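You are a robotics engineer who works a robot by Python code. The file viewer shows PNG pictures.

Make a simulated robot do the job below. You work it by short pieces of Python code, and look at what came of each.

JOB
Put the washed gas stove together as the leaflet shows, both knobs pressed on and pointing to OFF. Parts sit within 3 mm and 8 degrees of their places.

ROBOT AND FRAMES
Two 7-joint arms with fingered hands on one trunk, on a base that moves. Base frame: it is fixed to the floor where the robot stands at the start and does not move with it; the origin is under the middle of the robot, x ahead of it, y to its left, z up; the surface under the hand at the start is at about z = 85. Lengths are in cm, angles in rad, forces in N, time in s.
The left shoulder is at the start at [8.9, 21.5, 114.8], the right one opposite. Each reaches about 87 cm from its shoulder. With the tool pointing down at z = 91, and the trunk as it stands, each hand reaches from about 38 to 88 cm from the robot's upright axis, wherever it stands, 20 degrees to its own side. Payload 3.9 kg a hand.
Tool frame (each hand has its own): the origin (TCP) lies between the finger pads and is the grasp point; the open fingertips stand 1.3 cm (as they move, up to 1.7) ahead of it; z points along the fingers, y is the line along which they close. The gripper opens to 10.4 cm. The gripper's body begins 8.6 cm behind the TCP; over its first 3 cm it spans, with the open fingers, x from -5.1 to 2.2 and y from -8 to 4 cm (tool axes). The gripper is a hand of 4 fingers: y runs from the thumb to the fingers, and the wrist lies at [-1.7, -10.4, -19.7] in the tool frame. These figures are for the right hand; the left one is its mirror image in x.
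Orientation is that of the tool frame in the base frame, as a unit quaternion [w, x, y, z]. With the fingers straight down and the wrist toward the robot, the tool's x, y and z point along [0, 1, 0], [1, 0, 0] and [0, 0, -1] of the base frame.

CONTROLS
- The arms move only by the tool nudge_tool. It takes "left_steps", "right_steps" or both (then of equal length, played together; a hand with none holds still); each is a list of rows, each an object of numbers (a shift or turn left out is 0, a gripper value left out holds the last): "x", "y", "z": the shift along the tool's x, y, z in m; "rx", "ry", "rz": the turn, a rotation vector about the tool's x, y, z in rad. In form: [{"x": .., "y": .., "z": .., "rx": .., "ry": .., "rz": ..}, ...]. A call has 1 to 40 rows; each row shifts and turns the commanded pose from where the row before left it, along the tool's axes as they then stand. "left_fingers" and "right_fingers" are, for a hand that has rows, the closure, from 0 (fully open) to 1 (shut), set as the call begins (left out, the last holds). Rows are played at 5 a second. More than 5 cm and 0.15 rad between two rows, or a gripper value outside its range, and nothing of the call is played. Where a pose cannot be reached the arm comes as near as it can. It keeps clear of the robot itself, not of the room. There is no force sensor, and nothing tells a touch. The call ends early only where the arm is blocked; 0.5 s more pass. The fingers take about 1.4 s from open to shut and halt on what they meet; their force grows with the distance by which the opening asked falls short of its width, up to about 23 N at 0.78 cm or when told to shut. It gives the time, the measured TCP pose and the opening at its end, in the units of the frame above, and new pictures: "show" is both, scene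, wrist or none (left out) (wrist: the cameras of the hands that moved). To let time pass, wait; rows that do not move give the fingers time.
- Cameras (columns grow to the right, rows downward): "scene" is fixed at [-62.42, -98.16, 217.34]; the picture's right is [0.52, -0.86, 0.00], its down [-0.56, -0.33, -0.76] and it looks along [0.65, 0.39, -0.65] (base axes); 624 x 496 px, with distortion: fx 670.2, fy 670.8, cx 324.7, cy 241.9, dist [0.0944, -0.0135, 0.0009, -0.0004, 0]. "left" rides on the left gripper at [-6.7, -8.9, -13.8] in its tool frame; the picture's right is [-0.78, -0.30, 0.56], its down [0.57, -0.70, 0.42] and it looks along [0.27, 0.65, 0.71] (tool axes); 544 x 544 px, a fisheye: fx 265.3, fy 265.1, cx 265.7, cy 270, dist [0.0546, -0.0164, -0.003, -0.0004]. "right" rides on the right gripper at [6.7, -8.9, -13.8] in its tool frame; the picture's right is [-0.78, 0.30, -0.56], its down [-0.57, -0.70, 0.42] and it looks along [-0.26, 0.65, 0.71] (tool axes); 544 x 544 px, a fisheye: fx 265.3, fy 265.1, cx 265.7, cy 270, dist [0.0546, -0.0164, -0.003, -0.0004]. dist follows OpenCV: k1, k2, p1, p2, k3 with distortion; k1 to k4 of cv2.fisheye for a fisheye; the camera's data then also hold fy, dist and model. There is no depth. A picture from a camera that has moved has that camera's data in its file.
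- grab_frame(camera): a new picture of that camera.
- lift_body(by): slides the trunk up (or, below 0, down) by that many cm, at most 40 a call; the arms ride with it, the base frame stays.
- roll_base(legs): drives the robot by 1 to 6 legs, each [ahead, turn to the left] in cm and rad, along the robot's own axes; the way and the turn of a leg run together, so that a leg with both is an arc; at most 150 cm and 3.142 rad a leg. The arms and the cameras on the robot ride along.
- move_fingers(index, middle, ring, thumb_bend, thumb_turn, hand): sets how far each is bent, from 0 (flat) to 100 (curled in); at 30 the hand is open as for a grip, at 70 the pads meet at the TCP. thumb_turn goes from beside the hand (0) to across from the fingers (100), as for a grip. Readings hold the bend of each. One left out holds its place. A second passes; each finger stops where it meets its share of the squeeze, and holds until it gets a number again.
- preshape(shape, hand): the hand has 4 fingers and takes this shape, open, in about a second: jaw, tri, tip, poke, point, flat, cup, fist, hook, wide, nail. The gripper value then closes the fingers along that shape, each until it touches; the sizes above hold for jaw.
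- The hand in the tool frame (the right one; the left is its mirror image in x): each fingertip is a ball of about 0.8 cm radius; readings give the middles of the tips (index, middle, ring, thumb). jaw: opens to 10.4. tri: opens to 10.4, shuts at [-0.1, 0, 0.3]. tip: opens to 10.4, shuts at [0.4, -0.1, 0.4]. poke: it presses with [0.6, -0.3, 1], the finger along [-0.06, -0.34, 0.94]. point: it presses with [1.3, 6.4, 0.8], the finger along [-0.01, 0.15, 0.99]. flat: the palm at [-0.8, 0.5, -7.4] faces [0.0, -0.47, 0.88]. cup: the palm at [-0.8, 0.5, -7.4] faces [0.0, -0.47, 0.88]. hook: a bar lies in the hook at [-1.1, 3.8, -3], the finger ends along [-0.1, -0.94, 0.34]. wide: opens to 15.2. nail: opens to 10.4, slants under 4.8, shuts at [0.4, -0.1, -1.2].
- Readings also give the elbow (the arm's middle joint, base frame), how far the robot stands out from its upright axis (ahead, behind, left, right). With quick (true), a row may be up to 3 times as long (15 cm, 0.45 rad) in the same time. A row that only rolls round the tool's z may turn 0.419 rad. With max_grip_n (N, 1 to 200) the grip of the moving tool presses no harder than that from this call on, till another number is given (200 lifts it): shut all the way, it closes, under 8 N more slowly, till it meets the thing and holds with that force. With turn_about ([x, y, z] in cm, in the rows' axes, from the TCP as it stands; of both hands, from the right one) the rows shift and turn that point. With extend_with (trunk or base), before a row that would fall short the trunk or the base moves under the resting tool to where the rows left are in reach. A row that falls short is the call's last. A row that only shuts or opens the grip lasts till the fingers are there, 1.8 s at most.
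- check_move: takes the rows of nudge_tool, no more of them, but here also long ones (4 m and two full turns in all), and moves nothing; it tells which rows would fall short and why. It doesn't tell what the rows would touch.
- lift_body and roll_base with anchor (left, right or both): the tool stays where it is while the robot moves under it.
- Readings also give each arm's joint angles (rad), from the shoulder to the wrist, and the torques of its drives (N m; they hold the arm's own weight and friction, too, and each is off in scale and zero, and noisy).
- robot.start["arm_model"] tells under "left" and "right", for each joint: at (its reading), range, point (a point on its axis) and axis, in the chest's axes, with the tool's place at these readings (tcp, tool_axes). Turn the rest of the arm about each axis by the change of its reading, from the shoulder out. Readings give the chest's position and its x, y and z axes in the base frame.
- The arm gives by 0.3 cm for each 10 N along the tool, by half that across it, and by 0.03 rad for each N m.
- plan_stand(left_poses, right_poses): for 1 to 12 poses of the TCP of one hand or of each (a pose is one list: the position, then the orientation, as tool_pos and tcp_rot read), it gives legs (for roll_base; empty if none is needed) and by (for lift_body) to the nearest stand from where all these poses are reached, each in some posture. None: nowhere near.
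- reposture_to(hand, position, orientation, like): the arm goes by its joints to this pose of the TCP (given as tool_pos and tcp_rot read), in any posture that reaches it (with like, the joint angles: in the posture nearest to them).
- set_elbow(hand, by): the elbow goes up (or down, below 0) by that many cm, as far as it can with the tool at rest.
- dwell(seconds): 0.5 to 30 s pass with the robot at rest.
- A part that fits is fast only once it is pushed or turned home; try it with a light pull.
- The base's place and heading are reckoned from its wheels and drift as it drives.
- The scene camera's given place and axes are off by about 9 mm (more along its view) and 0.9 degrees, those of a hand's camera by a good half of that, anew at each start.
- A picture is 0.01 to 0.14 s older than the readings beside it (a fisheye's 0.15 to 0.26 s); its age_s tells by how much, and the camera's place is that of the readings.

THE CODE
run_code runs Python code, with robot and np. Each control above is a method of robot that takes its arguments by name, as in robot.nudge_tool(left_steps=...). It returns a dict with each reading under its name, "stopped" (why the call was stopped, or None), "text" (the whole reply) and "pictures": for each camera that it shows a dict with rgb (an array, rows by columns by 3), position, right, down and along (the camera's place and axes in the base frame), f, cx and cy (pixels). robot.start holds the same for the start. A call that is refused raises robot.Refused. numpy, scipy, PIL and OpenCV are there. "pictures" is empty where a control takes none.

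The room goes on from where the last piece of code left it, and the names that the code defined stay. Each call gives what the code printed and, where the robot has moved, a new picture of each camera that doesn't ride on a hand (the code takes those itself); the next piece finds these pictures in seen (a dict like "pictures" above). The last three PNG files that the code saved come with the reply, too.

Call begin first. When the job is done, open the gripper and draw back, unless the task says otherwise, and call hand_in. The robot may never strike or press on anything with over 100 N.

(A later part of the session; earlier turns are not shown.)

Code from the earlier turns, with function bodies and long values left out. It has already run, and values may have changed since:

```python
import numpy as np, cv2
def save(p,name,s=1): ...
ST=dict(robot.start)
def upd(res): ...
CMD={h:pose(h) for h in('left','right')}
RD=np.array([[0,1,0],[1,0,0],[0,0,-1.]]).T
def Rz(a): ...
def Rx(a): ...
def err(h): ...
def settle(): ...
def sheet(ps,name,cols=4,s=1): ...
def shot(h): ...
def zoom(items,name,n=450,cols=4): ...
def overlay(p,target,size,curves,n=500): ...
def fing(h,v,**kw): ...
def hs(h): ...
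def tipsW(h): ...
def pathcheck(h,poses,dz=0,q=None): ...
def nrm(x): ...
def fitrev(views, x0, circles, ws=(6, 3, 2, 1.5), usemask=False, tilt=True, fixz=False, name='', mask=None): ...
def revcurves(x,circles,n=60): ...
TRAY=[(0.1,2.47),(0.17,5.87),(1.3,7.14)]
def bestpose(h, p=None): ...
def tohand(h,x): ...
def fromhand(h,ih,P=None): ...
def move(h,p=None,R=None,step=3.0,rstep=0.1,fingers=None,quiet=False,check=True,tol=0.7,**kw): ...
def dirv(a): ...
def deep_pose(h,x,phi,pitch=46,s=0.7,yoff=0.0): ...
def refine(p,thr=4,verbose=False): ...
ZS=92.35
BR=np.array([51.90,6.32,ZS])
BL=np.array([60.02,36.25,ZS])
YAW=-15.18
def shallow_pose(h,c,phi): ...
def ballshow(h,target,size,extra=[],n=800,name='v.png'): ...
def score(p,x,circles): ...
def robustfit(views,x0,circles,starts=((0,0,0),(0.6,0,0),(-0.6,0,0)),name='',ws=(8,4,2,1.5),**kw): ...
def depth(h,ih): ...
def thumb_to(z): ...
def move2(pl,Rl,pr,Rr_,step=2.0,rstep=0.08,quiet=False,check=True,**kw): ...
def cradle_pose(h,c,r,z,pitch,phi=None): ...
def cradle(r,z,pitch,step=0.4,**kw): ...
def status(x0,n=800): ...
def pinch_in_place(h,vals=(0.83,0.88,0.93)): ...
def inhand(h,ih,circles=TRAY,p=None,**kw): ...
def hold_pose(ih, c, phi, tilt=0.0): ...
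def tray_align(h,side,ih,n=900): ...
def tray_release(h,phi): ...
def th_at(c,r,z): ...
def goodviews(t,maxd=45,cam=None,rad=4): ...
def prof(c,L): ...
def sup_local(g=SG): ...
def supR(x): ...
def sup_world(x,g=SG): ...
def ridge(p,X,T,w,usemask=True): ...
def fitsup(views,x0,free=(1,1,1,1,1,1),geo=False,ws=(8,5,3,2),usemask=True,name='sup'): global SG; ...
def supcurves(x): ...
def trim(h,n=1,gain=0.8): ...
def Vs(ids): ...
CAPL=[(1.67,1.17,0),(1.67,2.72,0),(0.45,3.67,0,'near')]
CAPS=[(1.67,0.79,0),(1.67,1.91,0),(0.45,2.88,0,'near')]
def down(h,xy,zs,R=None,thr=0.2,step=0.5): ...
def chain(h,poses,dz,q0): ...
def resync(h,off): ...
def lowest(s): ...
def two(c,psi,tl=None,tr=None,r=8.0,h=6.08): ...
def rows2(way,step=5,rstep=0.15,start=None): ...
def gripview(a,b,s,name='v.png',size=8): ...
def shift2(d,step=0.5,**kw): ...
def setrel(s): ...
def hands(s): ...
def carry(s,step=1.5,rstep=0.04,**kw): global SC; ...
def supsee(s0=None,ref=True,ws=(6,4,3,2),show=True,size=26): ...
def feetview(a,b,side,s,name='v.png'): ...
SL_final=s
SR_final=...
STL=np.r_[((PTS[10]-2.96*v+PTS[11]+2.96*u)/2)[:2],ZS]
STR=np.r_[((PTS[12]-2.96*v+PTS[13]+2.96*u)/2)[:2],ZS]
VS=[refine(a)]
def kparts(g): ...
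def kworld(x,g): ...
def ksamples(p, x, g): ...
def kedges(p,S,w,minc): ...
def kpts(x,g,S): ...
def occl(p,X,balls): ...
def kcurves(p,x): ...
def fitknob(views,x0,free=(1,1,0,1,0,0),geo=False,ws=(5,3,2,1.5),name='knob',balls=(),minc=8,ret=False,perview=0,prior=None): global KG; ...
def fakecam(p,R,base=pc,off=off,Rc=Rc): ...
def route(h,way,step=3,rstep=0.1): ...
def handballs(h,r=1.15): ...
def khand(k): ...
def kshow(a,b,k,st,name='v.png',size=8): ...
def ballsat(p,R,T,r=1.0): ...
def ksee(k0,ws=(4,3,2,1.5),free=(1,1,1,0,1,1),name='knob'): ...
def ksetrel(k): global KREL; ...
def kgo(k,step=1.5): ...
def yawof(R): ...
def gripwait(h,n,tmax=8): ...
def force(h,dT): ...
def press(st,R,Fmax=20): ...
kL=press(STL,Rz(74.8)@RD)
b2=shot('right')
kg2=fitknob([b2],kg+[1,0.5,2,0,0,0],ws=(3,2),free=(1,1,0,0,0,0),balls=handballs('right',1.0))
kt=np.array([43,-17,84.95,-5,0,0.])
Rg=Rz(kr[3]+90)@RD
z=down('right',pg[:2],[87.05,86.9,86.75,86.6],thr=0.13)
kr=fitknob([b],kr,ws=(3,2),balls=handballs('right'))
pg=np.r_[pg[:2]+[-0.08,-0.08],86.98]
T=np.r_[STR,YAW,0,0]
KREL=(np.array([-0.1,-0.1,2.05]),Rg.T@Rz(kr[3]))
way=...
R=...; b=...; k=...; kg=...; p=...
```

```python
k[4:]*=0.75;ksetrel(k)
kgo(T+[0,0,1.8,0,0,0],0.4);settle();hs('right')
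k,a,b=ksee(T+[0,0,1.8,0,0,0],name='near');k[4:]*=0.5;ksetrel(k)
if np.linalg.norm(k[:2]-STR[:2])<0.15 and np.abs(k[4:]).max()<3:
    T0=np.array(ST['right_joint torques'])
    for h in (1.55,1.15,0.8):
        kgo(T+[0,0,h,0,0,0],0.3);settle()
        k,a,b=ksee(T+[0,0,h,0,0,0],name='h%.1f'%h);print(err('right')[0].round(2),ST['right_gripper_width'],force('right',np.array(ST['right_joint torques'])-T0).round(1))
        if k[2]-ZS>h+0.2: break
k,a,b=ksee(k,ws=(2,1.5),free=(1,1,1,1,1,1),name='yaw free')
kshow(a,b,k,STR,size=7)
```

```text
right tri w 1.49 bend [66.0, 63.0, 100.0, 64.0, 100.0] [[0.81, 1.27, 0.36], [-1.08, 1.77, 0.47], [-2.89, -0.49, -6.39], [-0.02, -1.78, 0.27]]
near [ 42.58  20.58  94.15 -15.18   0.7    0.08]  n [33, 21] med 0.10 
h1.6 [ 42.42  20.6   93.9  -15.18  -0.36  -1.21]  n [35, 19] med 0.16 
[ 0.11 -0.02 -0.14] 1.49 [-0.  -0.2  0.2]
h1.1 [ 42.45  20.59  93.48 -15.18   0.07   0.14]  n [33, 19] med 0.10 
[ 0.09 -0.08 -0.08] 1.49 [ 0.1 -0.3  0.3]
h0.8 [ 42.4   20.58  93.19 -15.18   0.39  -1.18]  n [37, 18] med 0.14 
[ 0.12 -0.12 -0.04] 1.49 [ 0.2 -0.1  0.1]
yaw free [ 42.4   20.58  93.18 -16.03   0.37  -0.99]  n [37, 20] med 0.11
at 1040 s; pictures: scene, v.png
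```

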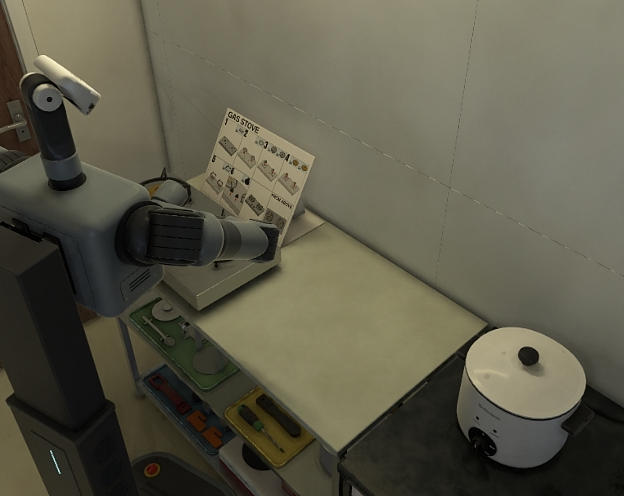

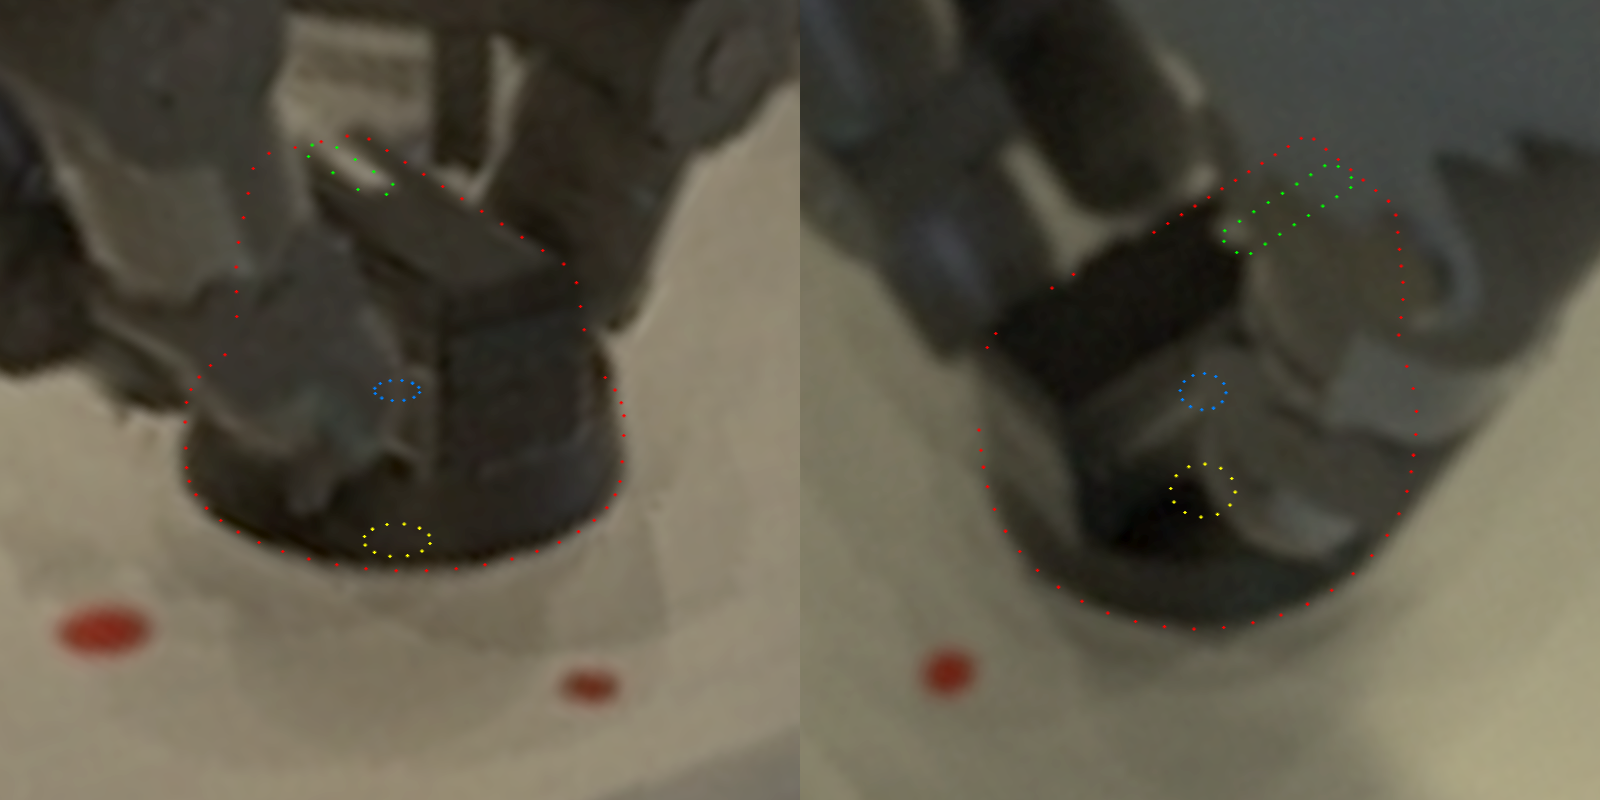

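```python
for h in (0.5,0.25,0.08):
    kgo(T+[0.05,0,h,0,0,0],0.3);settle()
    k,a,b=ksee(np.r_[STR[:2],ZS+h,YAW,0,0],name='h%.2f'%h);print(err('right')[0].round(2),ST['right_gripper_width'],force('right',np.array(ST['right_joint torques'])-T0).round(1))
    if k[2]-ZS>h+0.15: break
fing('right',0.64,max_grip_n=30);settle()
move('right',CMD['right'][0]+[0,0,6],step=1.0);settle()
k,a,b=ksee(np.r_[STR,YAW,0,0],free=(1,1,1,1,1,1),name='free')
kshow(a,b,k,STR,size=7)
```

```text
h0.50 [ 42.49  20.52  92.93 -15.18  -0.66  -2.39]  n [39, 19] med 0.23 
[ 0.26  0.02 -0.02] 1.49 [0.1 0.  0. ]
h0.25 [ 42.51  20.55  92.7  -15.18  -0.72  -2.47]  n [39, 18] med 0.18 
[ 0.12  0.01 -0.05] 1.49 [ 0.3  0.1 -0.2]
h0.08 [ 42.47  20.55  92.47 -15.18  -0.01  -2.28]  n [37, 18] med 0.19 
[ 0.04 -0.1  -0.05] 1.49 [ 0.3 -0.1 -0.1]
right at [ 42.29  20.79 100.9 ] err [ 0.15 -0.11  0.13] [ 0.3  0.  -0.2] w 3.77
free [ 42.44  20.62  92.3  -19.5    0.31  -0.34]  n [66, 58] med 0.22
at 1047 s; pictures: scene, v.png
```

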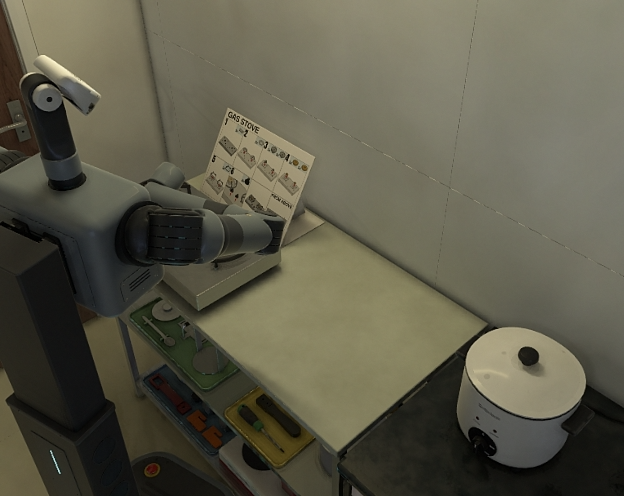

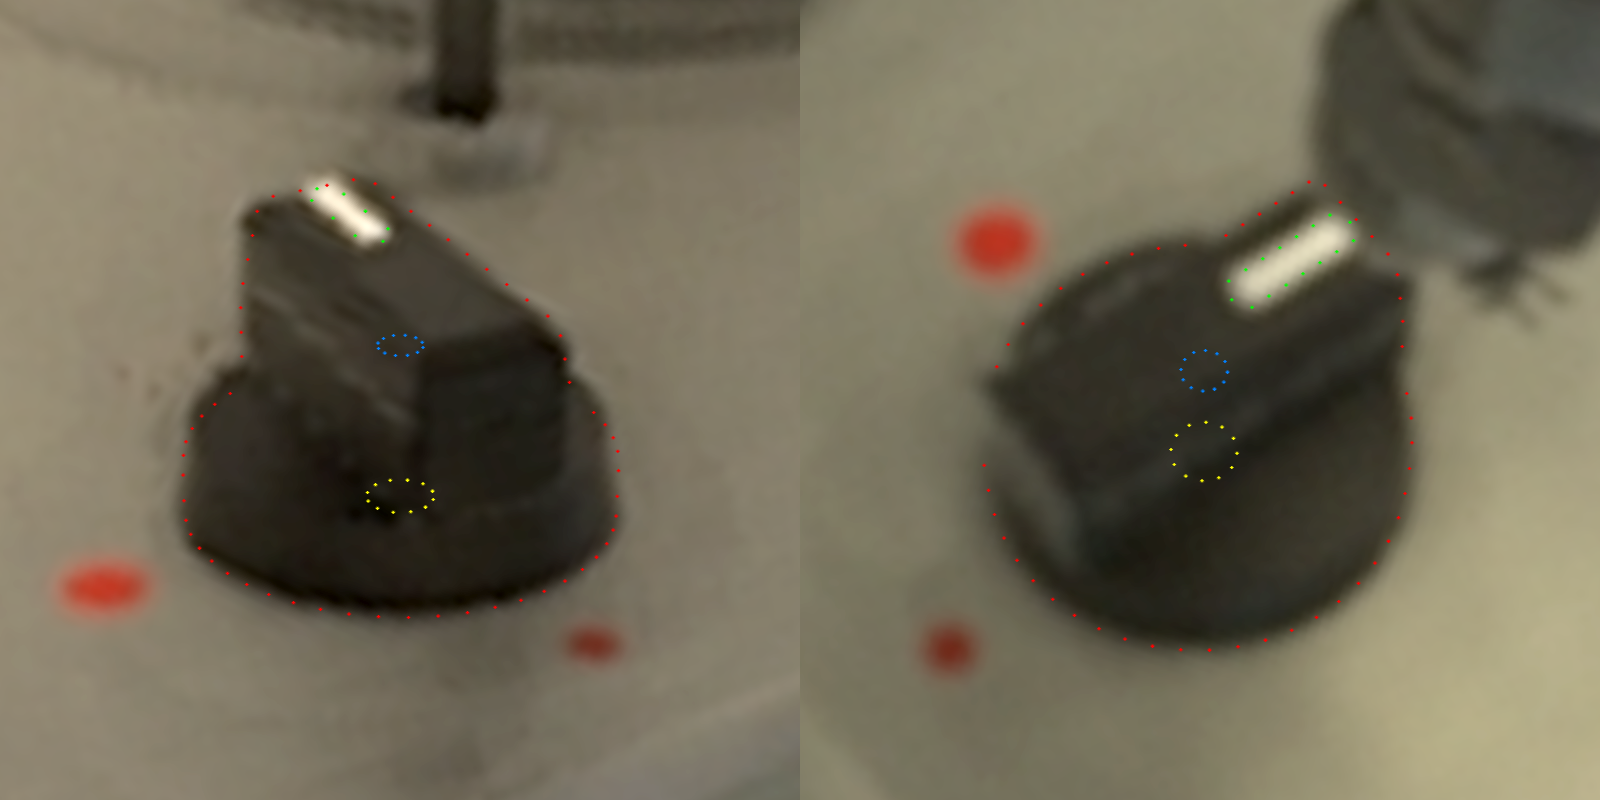

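```python
Rg=Rz(69)@RD
pg=np.r_[STR[:2],94.62]+Rg@np.array([0.12,0.08,0])
move('right',pg+[0,0,2],Rg,step=1.2,fingers=0.72);settle();print(err('right')[0]);move('right',pg,Rg,step=0.5);settle()
gripwait('right',7);hs('right');T0=np.array(ST['right_joint torques'])
k1_,a,b=ksee(k,free=(1,1,1,1,0,0),name='gripped')
move('right',pg+[0,0,0.4],Rg,step=0.2);settle();print(force('right',np.array(ST['right_joint torques'])-T0).round(1))
k2_,a,b=ksee(k1_+[0,0,0.2,0,0,0],free=(1,1,1,1,0,0),name='raised')
kshow(a,b,k2_,STR,size=7)
```

```text
right at [42.44 20.65 96.6 ] err [ 0.04 -0.04 -0.02] [0.1 0.1 0. ] w 2.62
[ 0.056 -0.054  0.   ]
right at [42.54 20.53 94.48] err [ 0.14 -0.16 -0.14] [ 0.   0.  -0.1] w 2.7
widths [1.08, 1.03, 1.16, 1.16, 1.16]
right tri w 1.16 bend [67.0, 67.0, 100.0, 66.0, 100.0] [[0.8, 1.16, 0.47], [-1.07, 1.36, 0.26], [-2.99, -0.45, -6.4], [-0.03, -1.51, 0.35]]
gripped [ 42.46  20.57  92.37 -19.35   0.31  -0.34]  n [39, 21] med 0.21 
right at [42.52 20.52 94.84] err [ 0.12 -0.17 -0.18] [-0.1  0.  -0.1] w 0.91
[-0.7  0.8 -7.3]
raised [ 42.46  20.56  92.37 -16.51   0.31  -0.34]  n [39, 23] med 0.17
at 1055 s; pictures: scene, v.png
```

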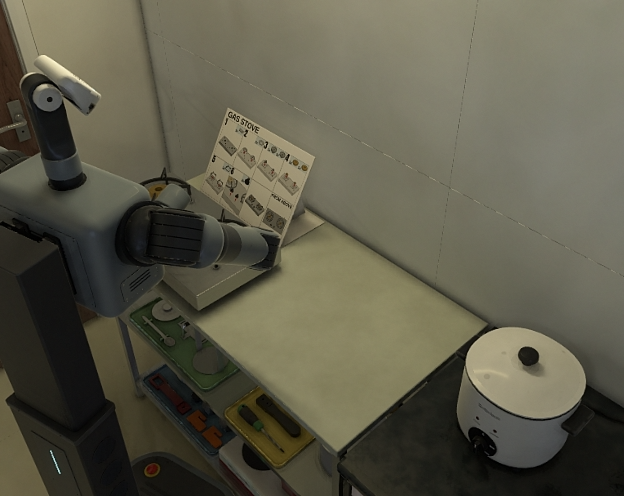

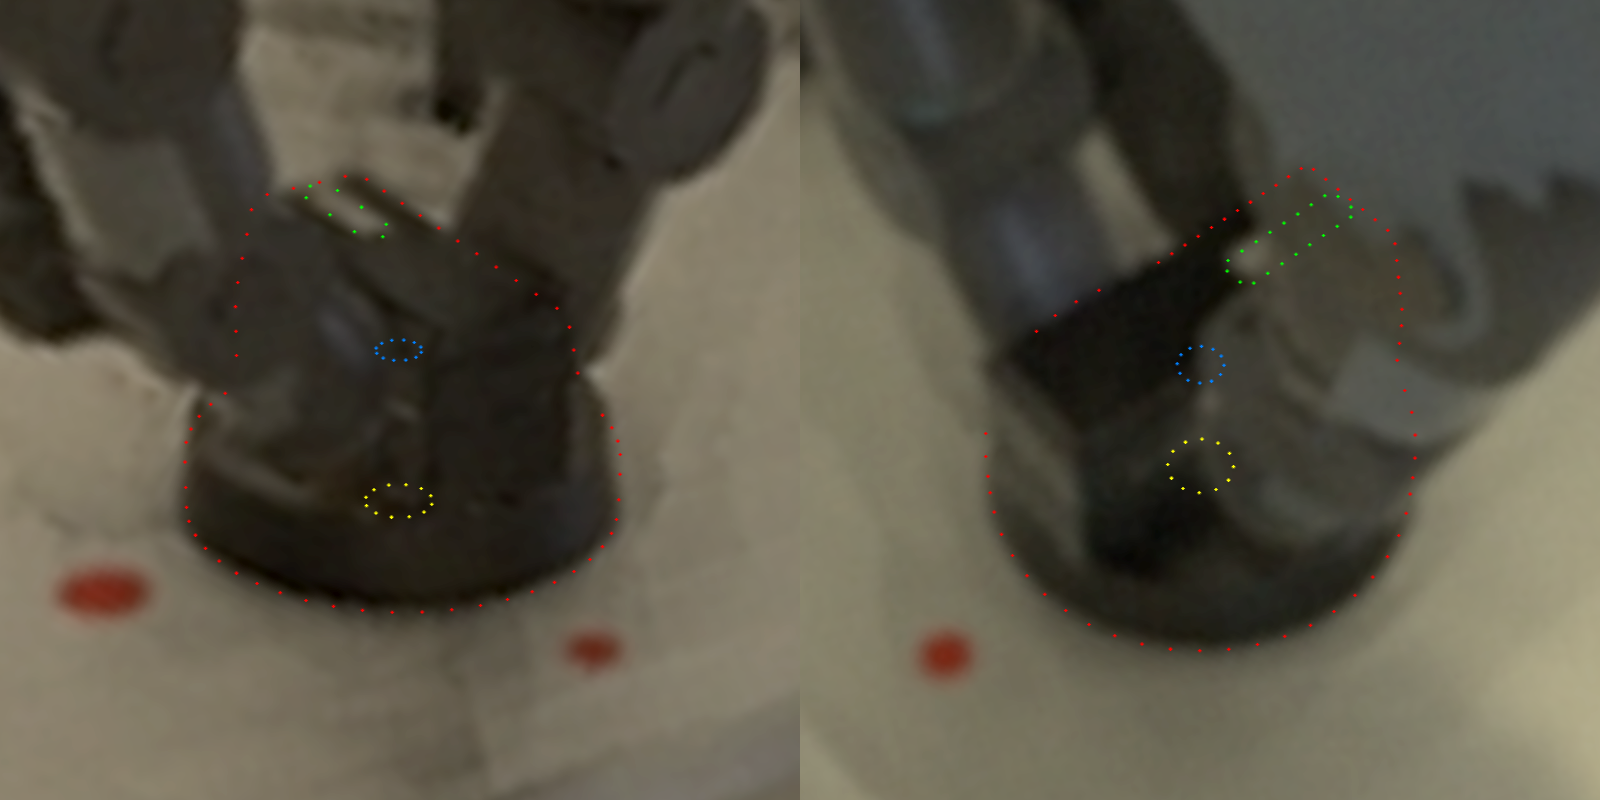

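```python
move('right',pg+[-0.05,0.05,0.05],Rg,step=0.2);settle()
R2=Rz(75)@RD;p2=np.r_[STR[:2],94.67]+R2@np.array([0.12,0.08,0])+[-0.05,0.05,0]
move('right',p2,R2,rstep=0.03);settle();hs('right');print(force('right',np.array(ST['right_joint torques'])-T0).round(1),(np.array(ST['right_joint torques'])-T0).round(2))
k2_,a,b=ksee(k1_,free=(1,1,1,1,0,0),name='turned')
fing('right',0.64,max_grip_n=30);settle()
move('right',CMD['right'][0]+[0,0,6.5],step=1.0);settle()
k,a,b=ksee(k,free=(1,1,1,1,1,1),name='free')
kshow(a,b,k,STR,size=7)
```

```text
right at [42.44 20.65 94.6 ] err [ 0.09 -0.09 -0.07] [-0.  -0.1 -0.1] w 1.09
right at [42.44 20.68 94.6 ] err [ 0.1  -0.05 -0.07] [-0.1 -0.1 -0.1] w 1.13
right tri w 1.1 bend [68.0, 68.0, 100.0, 66.0, 100.0] [[0.75, 1.13, 0.35], [-1.01, 1.19, 0.33], [-2.99, -0.45, -6.4], [-0.01, -1.49, 0.28]]
[ 0.2 -1.  -2.4] [ 0.84 -1.    0.97  0.96 -0.13  0.44  0.01]
turned [ 42.46  20.58  92.37 -16.09   0.31  -0.34]  n [38, 21] med 0.20 
right at [ 42.57  20.67 101.12] err [ 0.23 -0.06 -0.05] [-0.1 -0.1  0.1] w 3.85
free [ 42.47  20.6   92.39 -17.03   0.72  -1.01]  n [66, 60] med 0.26
at 1062 s; pictures: scene, v.png
```

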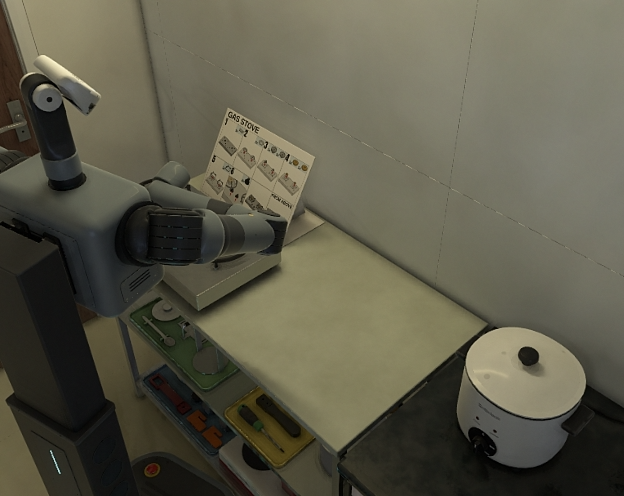

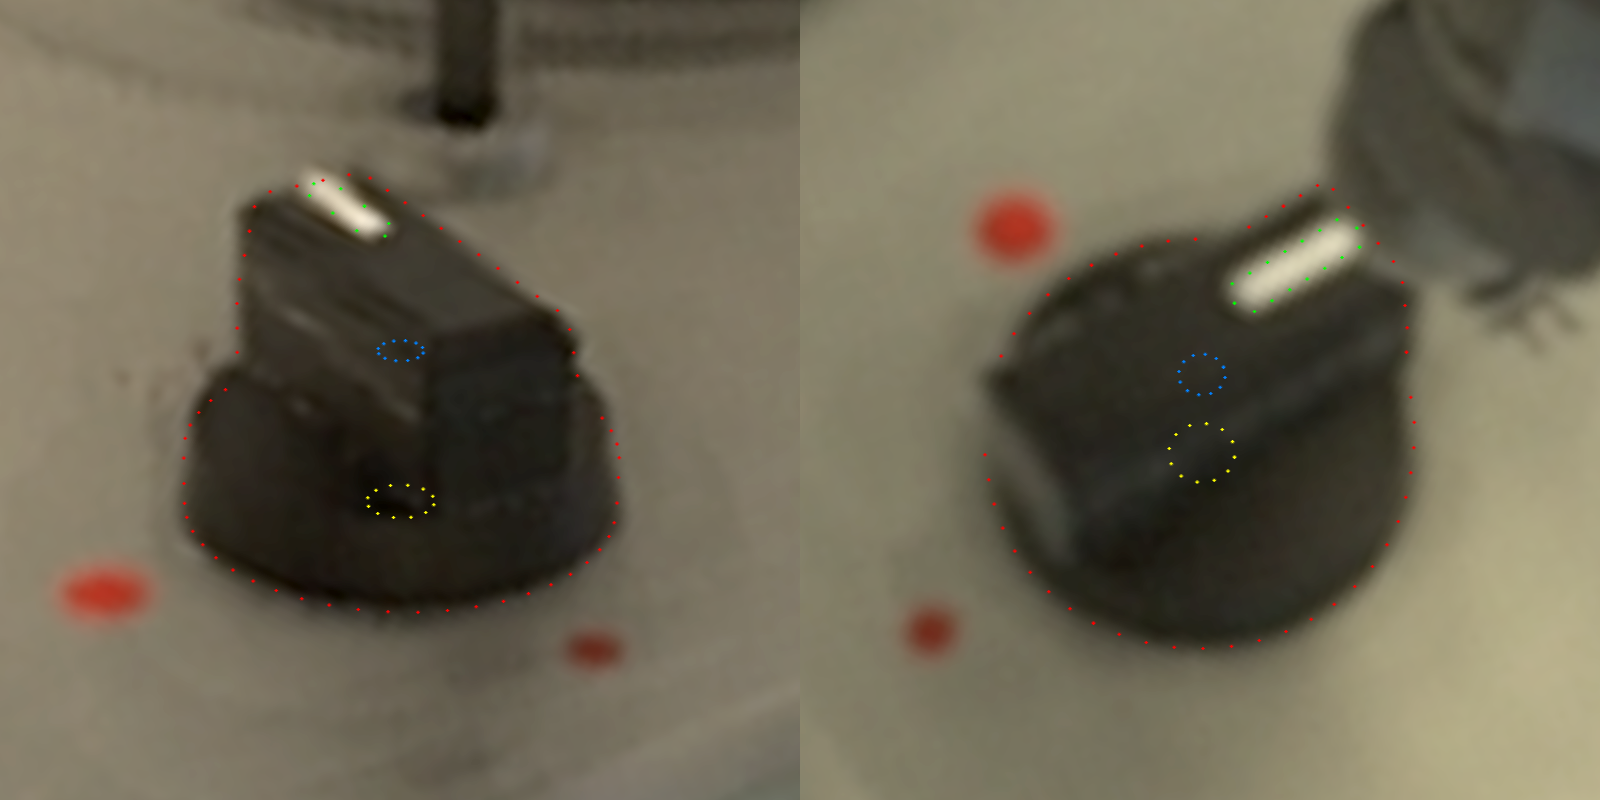

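```python
move('right',CMD['right'][0]+[0,0,2],step=1.0)
upd(robot.preshape(shape='poke',hand='right'));settle();hs('right')
kR=press(STR,Rz(74.8)@RD)
```

```text
right at [ 42.59  20.63 103.1 ] err [ 0.25 -0.1  -0.07] [-0.1 -0.1  0.1] w 3.85
right poke w 0.01 bend [71.0, 93.0, 95.0, 100.0, 99.0] [[0.64, -0.01, 0.24], [-1.14, -0.32, -4.48], [-2.96, -0.78, -5.43], [0.8, -0.47, -3.93]]
right at [43.29 20.26 96.48] err [ 0.15  0.02 -0.12] [-0.  -0.1  0.3] w 0.01
96.2 [ 0.08  0.02 -0.05] F [ 0.  -0.4  0.3] [ 0.63 -0.07  0.31]
96.0 [0.1  0.05 0.18] F [-0.6 -0.5  3.7] [ 0.71 -0.02  0.34]
95.8 [0.04 0.09 0.31] F [ 0.3 -0.7  5.5] [ 0.74 -0.12  0.26]
95.6 [0.04 0.08 0.53] F [-0.6 -1.1  8.4] [ 0.74 -0.12  0.26]
95.4 [0.04 0.11 0.68] F [-0.9 -1.7 11.8] [ 0.74 -0.12  0.26]
95.2 [0.04 0.07 0.89] F [-0.7 -2.5 13.6] [ 0.74 -0.12  0.26]
95.0 [0.03 0.06 1.1 ] F [ 0.  -3.9 17. ] [ 0.74 -0.12  0.26]
94.8 [0.04 0.06 1.3 ] F [-0.8 -3.8 19.7] [ 0.74 -0.12  0.26]
pressed [ 42.47  20.55  92.34 -16.84   0.     0.  ]  n [53, 33] med 0.28 
right at [ 43.31  20.13 101.96] err [ 0.17 -0.11 -0.04] [-0.1 -0.2  0.3] w 0.01
free [ 42.47  20.58  92.38 -16.69   0.61  -0.55]  n [67, 63] med 0.27
at 1080 s; pictures: scene, v1.png, v.png
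```

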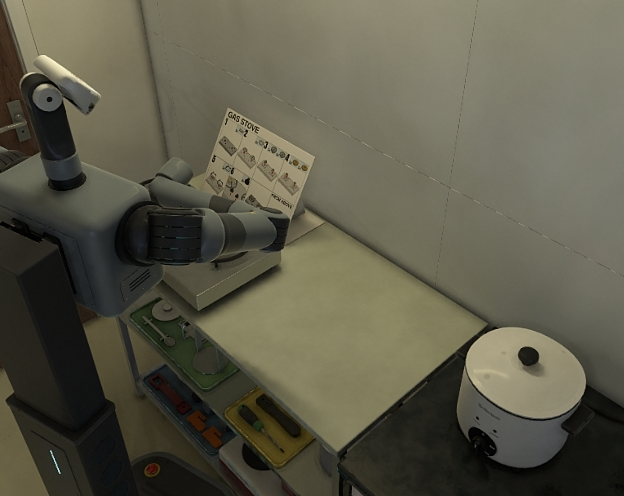

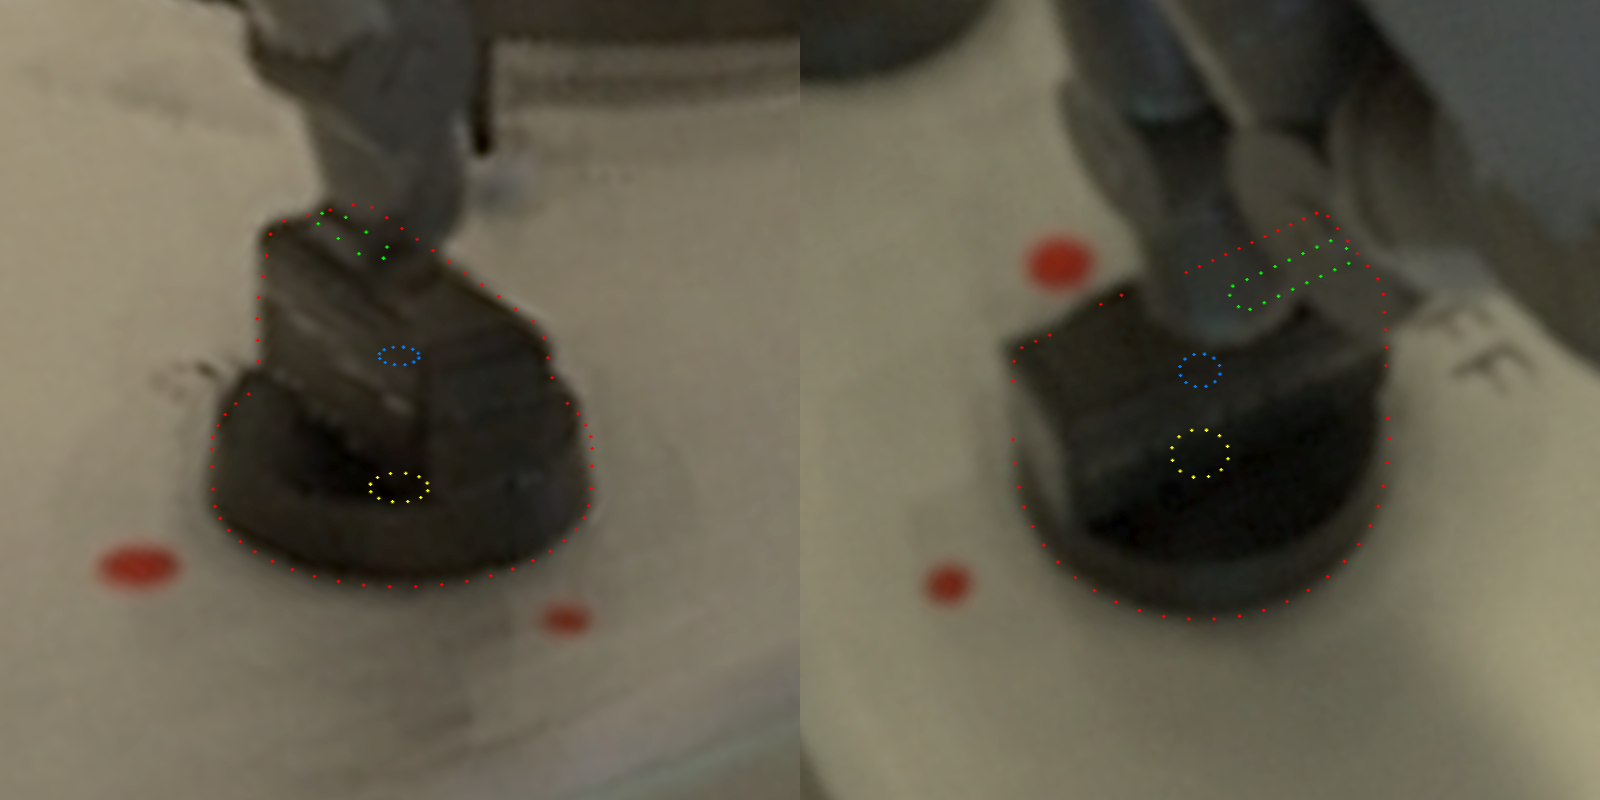

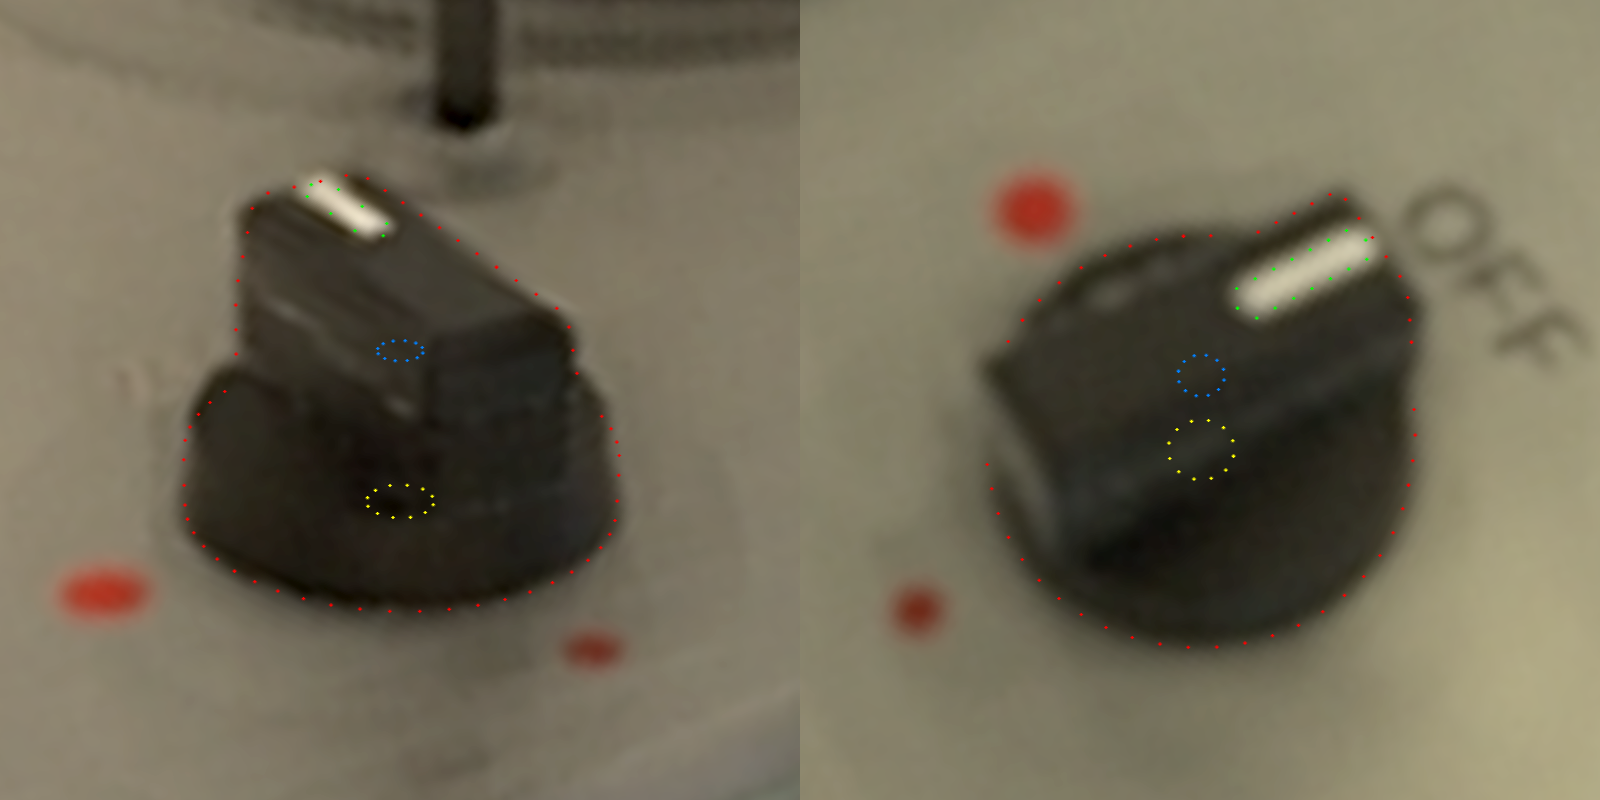

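```python
move('right',[44,12,110],Rz(65)@RD)
move('left',[45,41,108],Rz(-25)@RD@Rx(-20))
upd(robot.preshape(shape='jaw',hand='right'));upd(robot.preshape(shape='jaw',hand='left'))
FV=[]
def tryview(h,p,R):
    if route(h,[(p,R)]):
        move(h,p,R);settle();FV.append(refine(shot(h)))
tryview('right',[52,-6,110],Rz(40)@RD)
tryview('right',[58,-4,108],Rz(55)@RD@Rx(-15))
tryview('left',[54,42,110],Rz(-15)@RD@Rx(-10))
tryview('left',[60,45,108],Rz(-10)@RD@Rx(-15))
tryview('left',[54,30,112],Rz(5)@RD)
sheet(FV,'v.png',3)
```

```text
right at [ 44.01  11.99 109.83] err [ 0.01 -0.01 -0.17] [ 0.2  0.1 -0.1] w 0.01
left at [ 44.95  41.08 108.26] err [-0.05  0.08  0.26] [ 0.1 -0.4 -0.4] w 2.95
7 every row is in reach
right at [ 52.14  -6.05 109.97] err [ 0.14 -0.05 -0.03] [ 0.2  0.2 -0.1] w 10.29
4 every row is in reach
right at [ 58.08  -3.98 107.95] err [ 0.08  0.02 -0.05] [-0.1  0.   0.1] w 10.29
4 every row is in reach
left at [ 53.87  42.27 110.29] err [-0.13  0.27  0.29] [ 0.4 -0.3 -0.3] w 9.74
3 every row is in reach
left at [ 59.92  45.22 108.24] err [-0.08  0.22  0.24] [-0.   0.1 -0.2] w 9.74
6 left hand would fall short: row 3, 4, 5, 6 (row 3: joint 2 at its end (1 is at the shoulder); short by 1.6 cm and 0.035 rad; another posture of the arm reaches the last pose; with extend_with the robot looks for a place from which the rows are in reach)
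at 1097 s; pictures: scene, v.png
```

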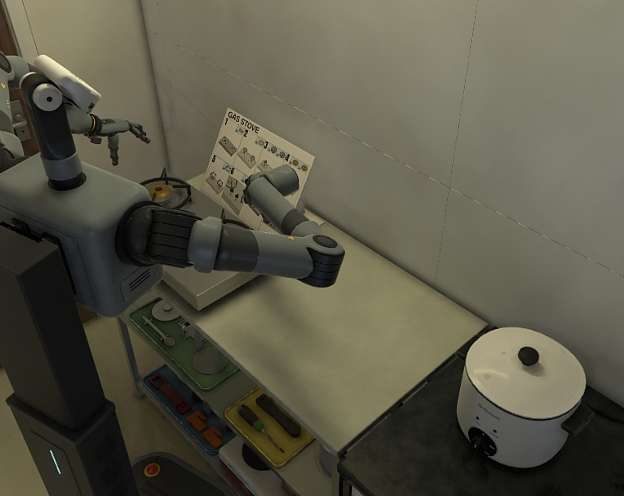

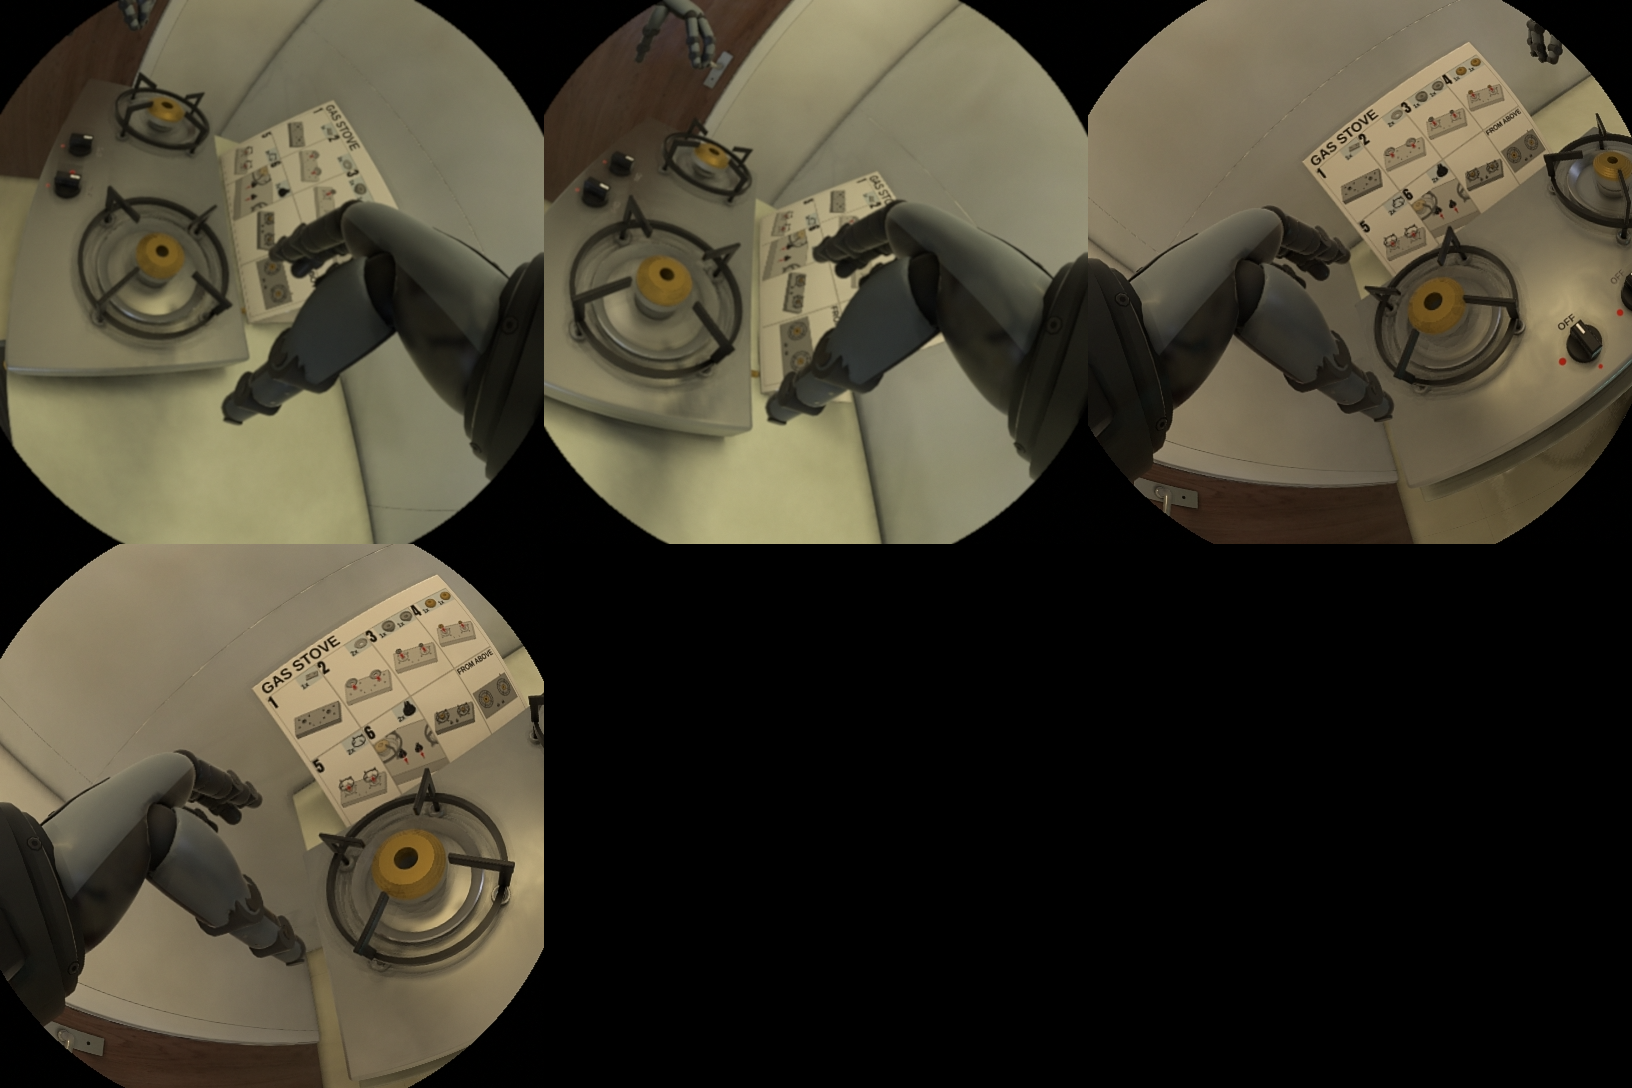

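```python
print(TRAY)
VR=[FV[0],FV[1],FV[2]];VL=[FV[2],FV[3],FV[0]]
sL=fitsup(VL,SL_final,ws=(3,2),usemask=False,name='support L');sR=fitsup(VR,SR_final,ws=(3,2),usemask=False,name='support R')
cL_=fitrev(VL,np.r_[BL[:2],95.42,0,0],CAPL,ws=(3,2,1.5),name='cap L');cR_=fitrev(VR,np.r_[BR[:2],95.45,0,0],CAPS,ws=(3,2,1.5),name='cap R')
tL=fitrev(VL[:2],np.r_[BL,0,0],TRAY,ws=(2,1.5),name='tray L');tR=fitrev(VR[:2],np.r_[BR,0,0],TRAY,ws=(2,1.5),name='tray R')
print('places',BL,BR)
kL=fitknob([FV[0],FV[1],FV[2]],kL,ws=(3,2,1.5),name='knob L',perview=0.5);kR=fitknob([FV[0],FV[1]],kR,ws=(3,2,1.5),name='knob R',perview=0.5);print(STL,STR,YAW)
sheet([overlay(FV[3],BL+[0,0,2],24,revcurves(tL,TRAY),800),overlay(FV[1],BR+[0,0,2],24,revcurves(tR,TRAY),800)],'v.png',2)
zoom([(VS[0],[74,7,93],22)],'v1.png',900,1)
```

```text
[(0.1, 2.47), (0.17, 5.87), (1.3, 7.14)]
support L [60.04 36.17 92.45 29.6   0.05  0.04]  n [80, 84, 81] med 0.18
support R [51.88  6.27 92.49 30.22 -0.13  0.01]  n [79, 82, 54] med 0.24
cap L c [59.93 36.24 95.42] tilt [1.  0.5] n 472 med 0.25
cap R c [51.83  6.32 95.45] tilt [1.4 1.1] n 486 med 0.29
tray L c [60.   36.14 92.42] tilt [-0.7  0. ] n 313 med 0.28
tray R c [51.85  6.1  92.43] tilt [-0.6 -0.4] n 328 med 0.27
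places [60.02 36.25 92.35] [51.9   6.32 92.35]
knob L [ 44.66  28.71  92.37 -16.36   0.42  -0.26]  n [43, 36, 64] med 0.29 [[-0.0, 0.4], [0.0, 0.6], [-0.4, 0.0]]
knob R [ 42.45  19.21  92.38 -16.76   0.61  -0.55]  n [52, 51] med 0.25 [[-0.1, -7.7], [2.5, -6.6]]
[44.688 28.687 92.35 ] [42.487 20.576 92.35 ] -15.18
at 1097 s; pictures: v.png, v1.png
```

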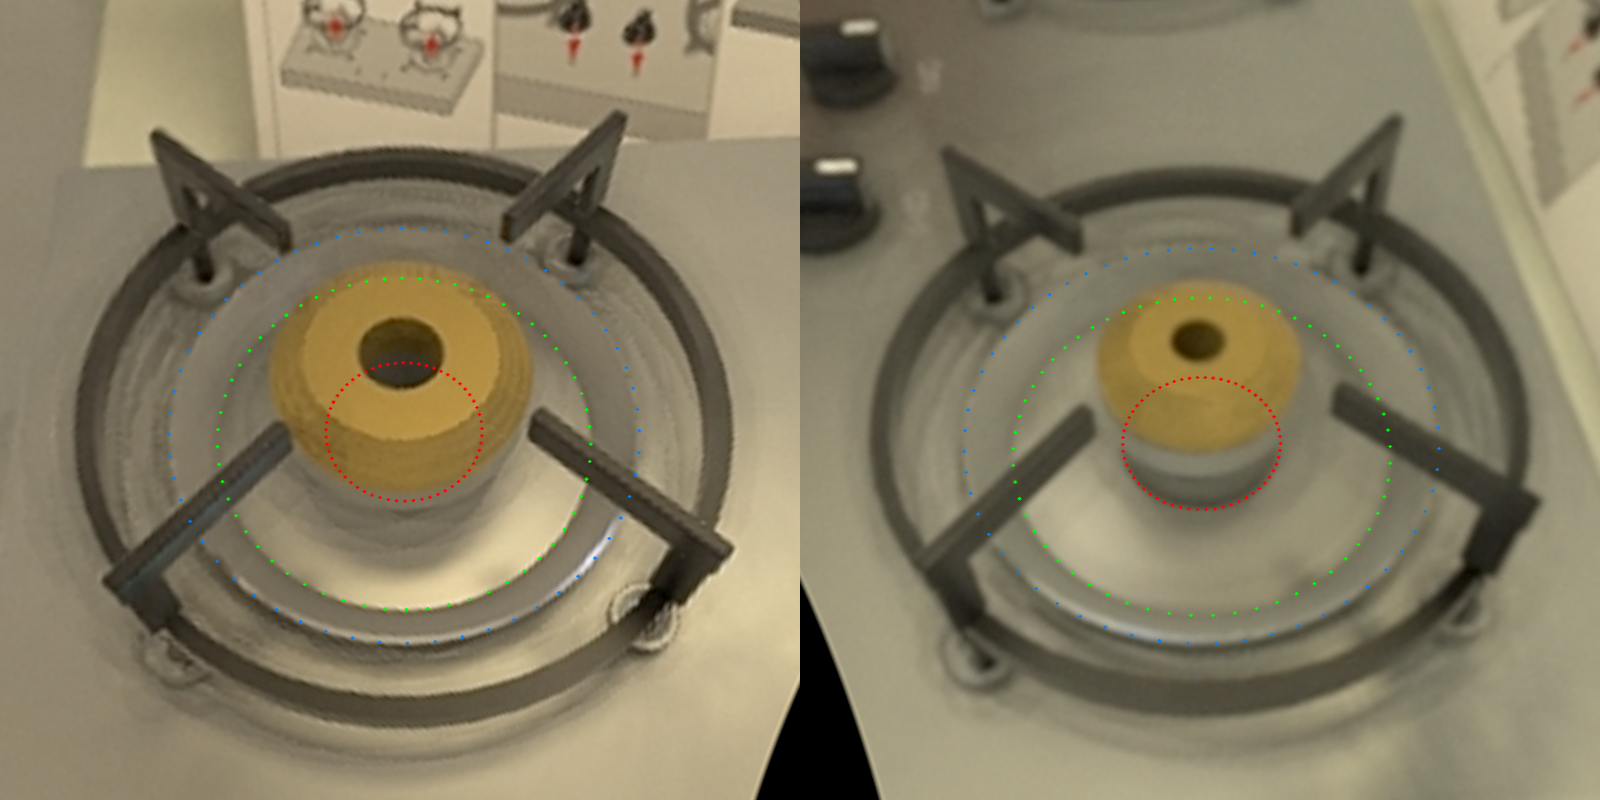

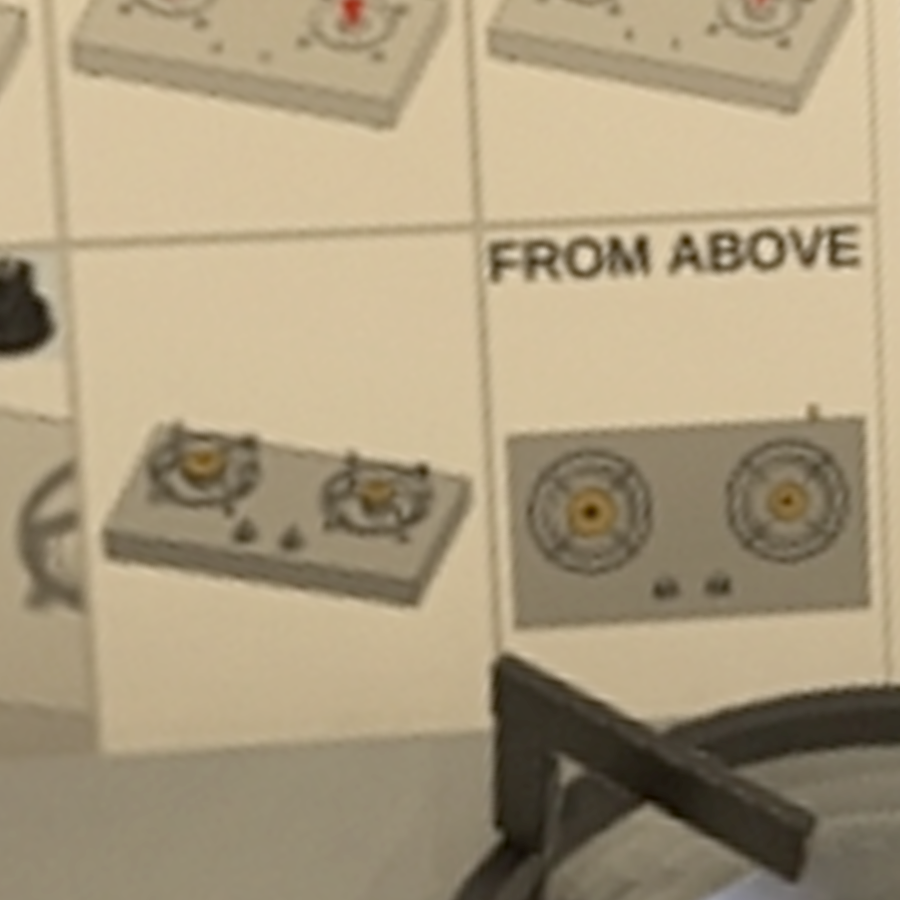

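```python
kR2=fitknob([FV[0],FV[1]],np.r_[STR,YAW,0,0],ws=(3,2,1.5),name='knob R')
if route('left',[([46,44,114],Rz(-25)@RD@Rx(-15))]): move('left',[46,44,114],Rz(-25)@RD@Rx(-15))
if route('right',[([46,-24,110],Rz(50)@RD)]): move('right',[46,-24,110],Rz(50)@RD)
fing('left',0.0);fing('right',0.0);upd(robot.dwell(seconds=2))
a=refine(shot('left'));b=refine(shot('right'))
kL3=fitknob([a],np.r_[STL,YAW,0,0],ws=(3,2,1.5),name='knob L');kR3=fitknob([a],np.r_[STR,YAW,0,0],ws=(3,2,1.5),name='knob R')
hs('left');hs('right')
zoom([(a,[52,22,94],52),(a,(STL+STR)/2+[0,0,1],16)],'v.png',800,2)
save(shot('scene'),'s.png',2)
```

```text
knob R [ 42.48  20.53  92.35 -18.45   0.     0.  ]  n [51, 50] med 0.27 
6 every row is in reach
left at [ 45.87  44.09 114.15] err [-0.13  0.09  0.15] [ 0.1 -0.4 -0.3] w 9.74
8 every row is in reach
right at [ 46.01 -23.99 110.02] err [0.01 0.01 0.02] [ 0.1  0.1 -0.1] w 10.29
knob L [ 44.67  28.7   92.35 -16.01   0.     0.  ]  n [58] med 0.21 
knob R [ 42.47  20.59  92.35 -20.01   0.     0.  ]  n [57] med 0.17 
left jaw w 9.74 bend [30.0, 30.0, 30.0, 35.0, 98.0] [[-1.18, 5.88, 0.26], [1.05, 5.92, 0.37], [3.42, 5.87, -0.04], [-0.08, -6.05, 0.05]]
right jaw w 10.29 bend [31.0, 30.0, 30.0, 34.0, 98.0] [[1.14, 5.71, 0.31], [-1.13, 6.01, 0.46], [-3.52, 5.93, -0.07], [-0.06, -5.99, 0.18]]
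at 1109 s; pictures: scene, v.png, s.png
```

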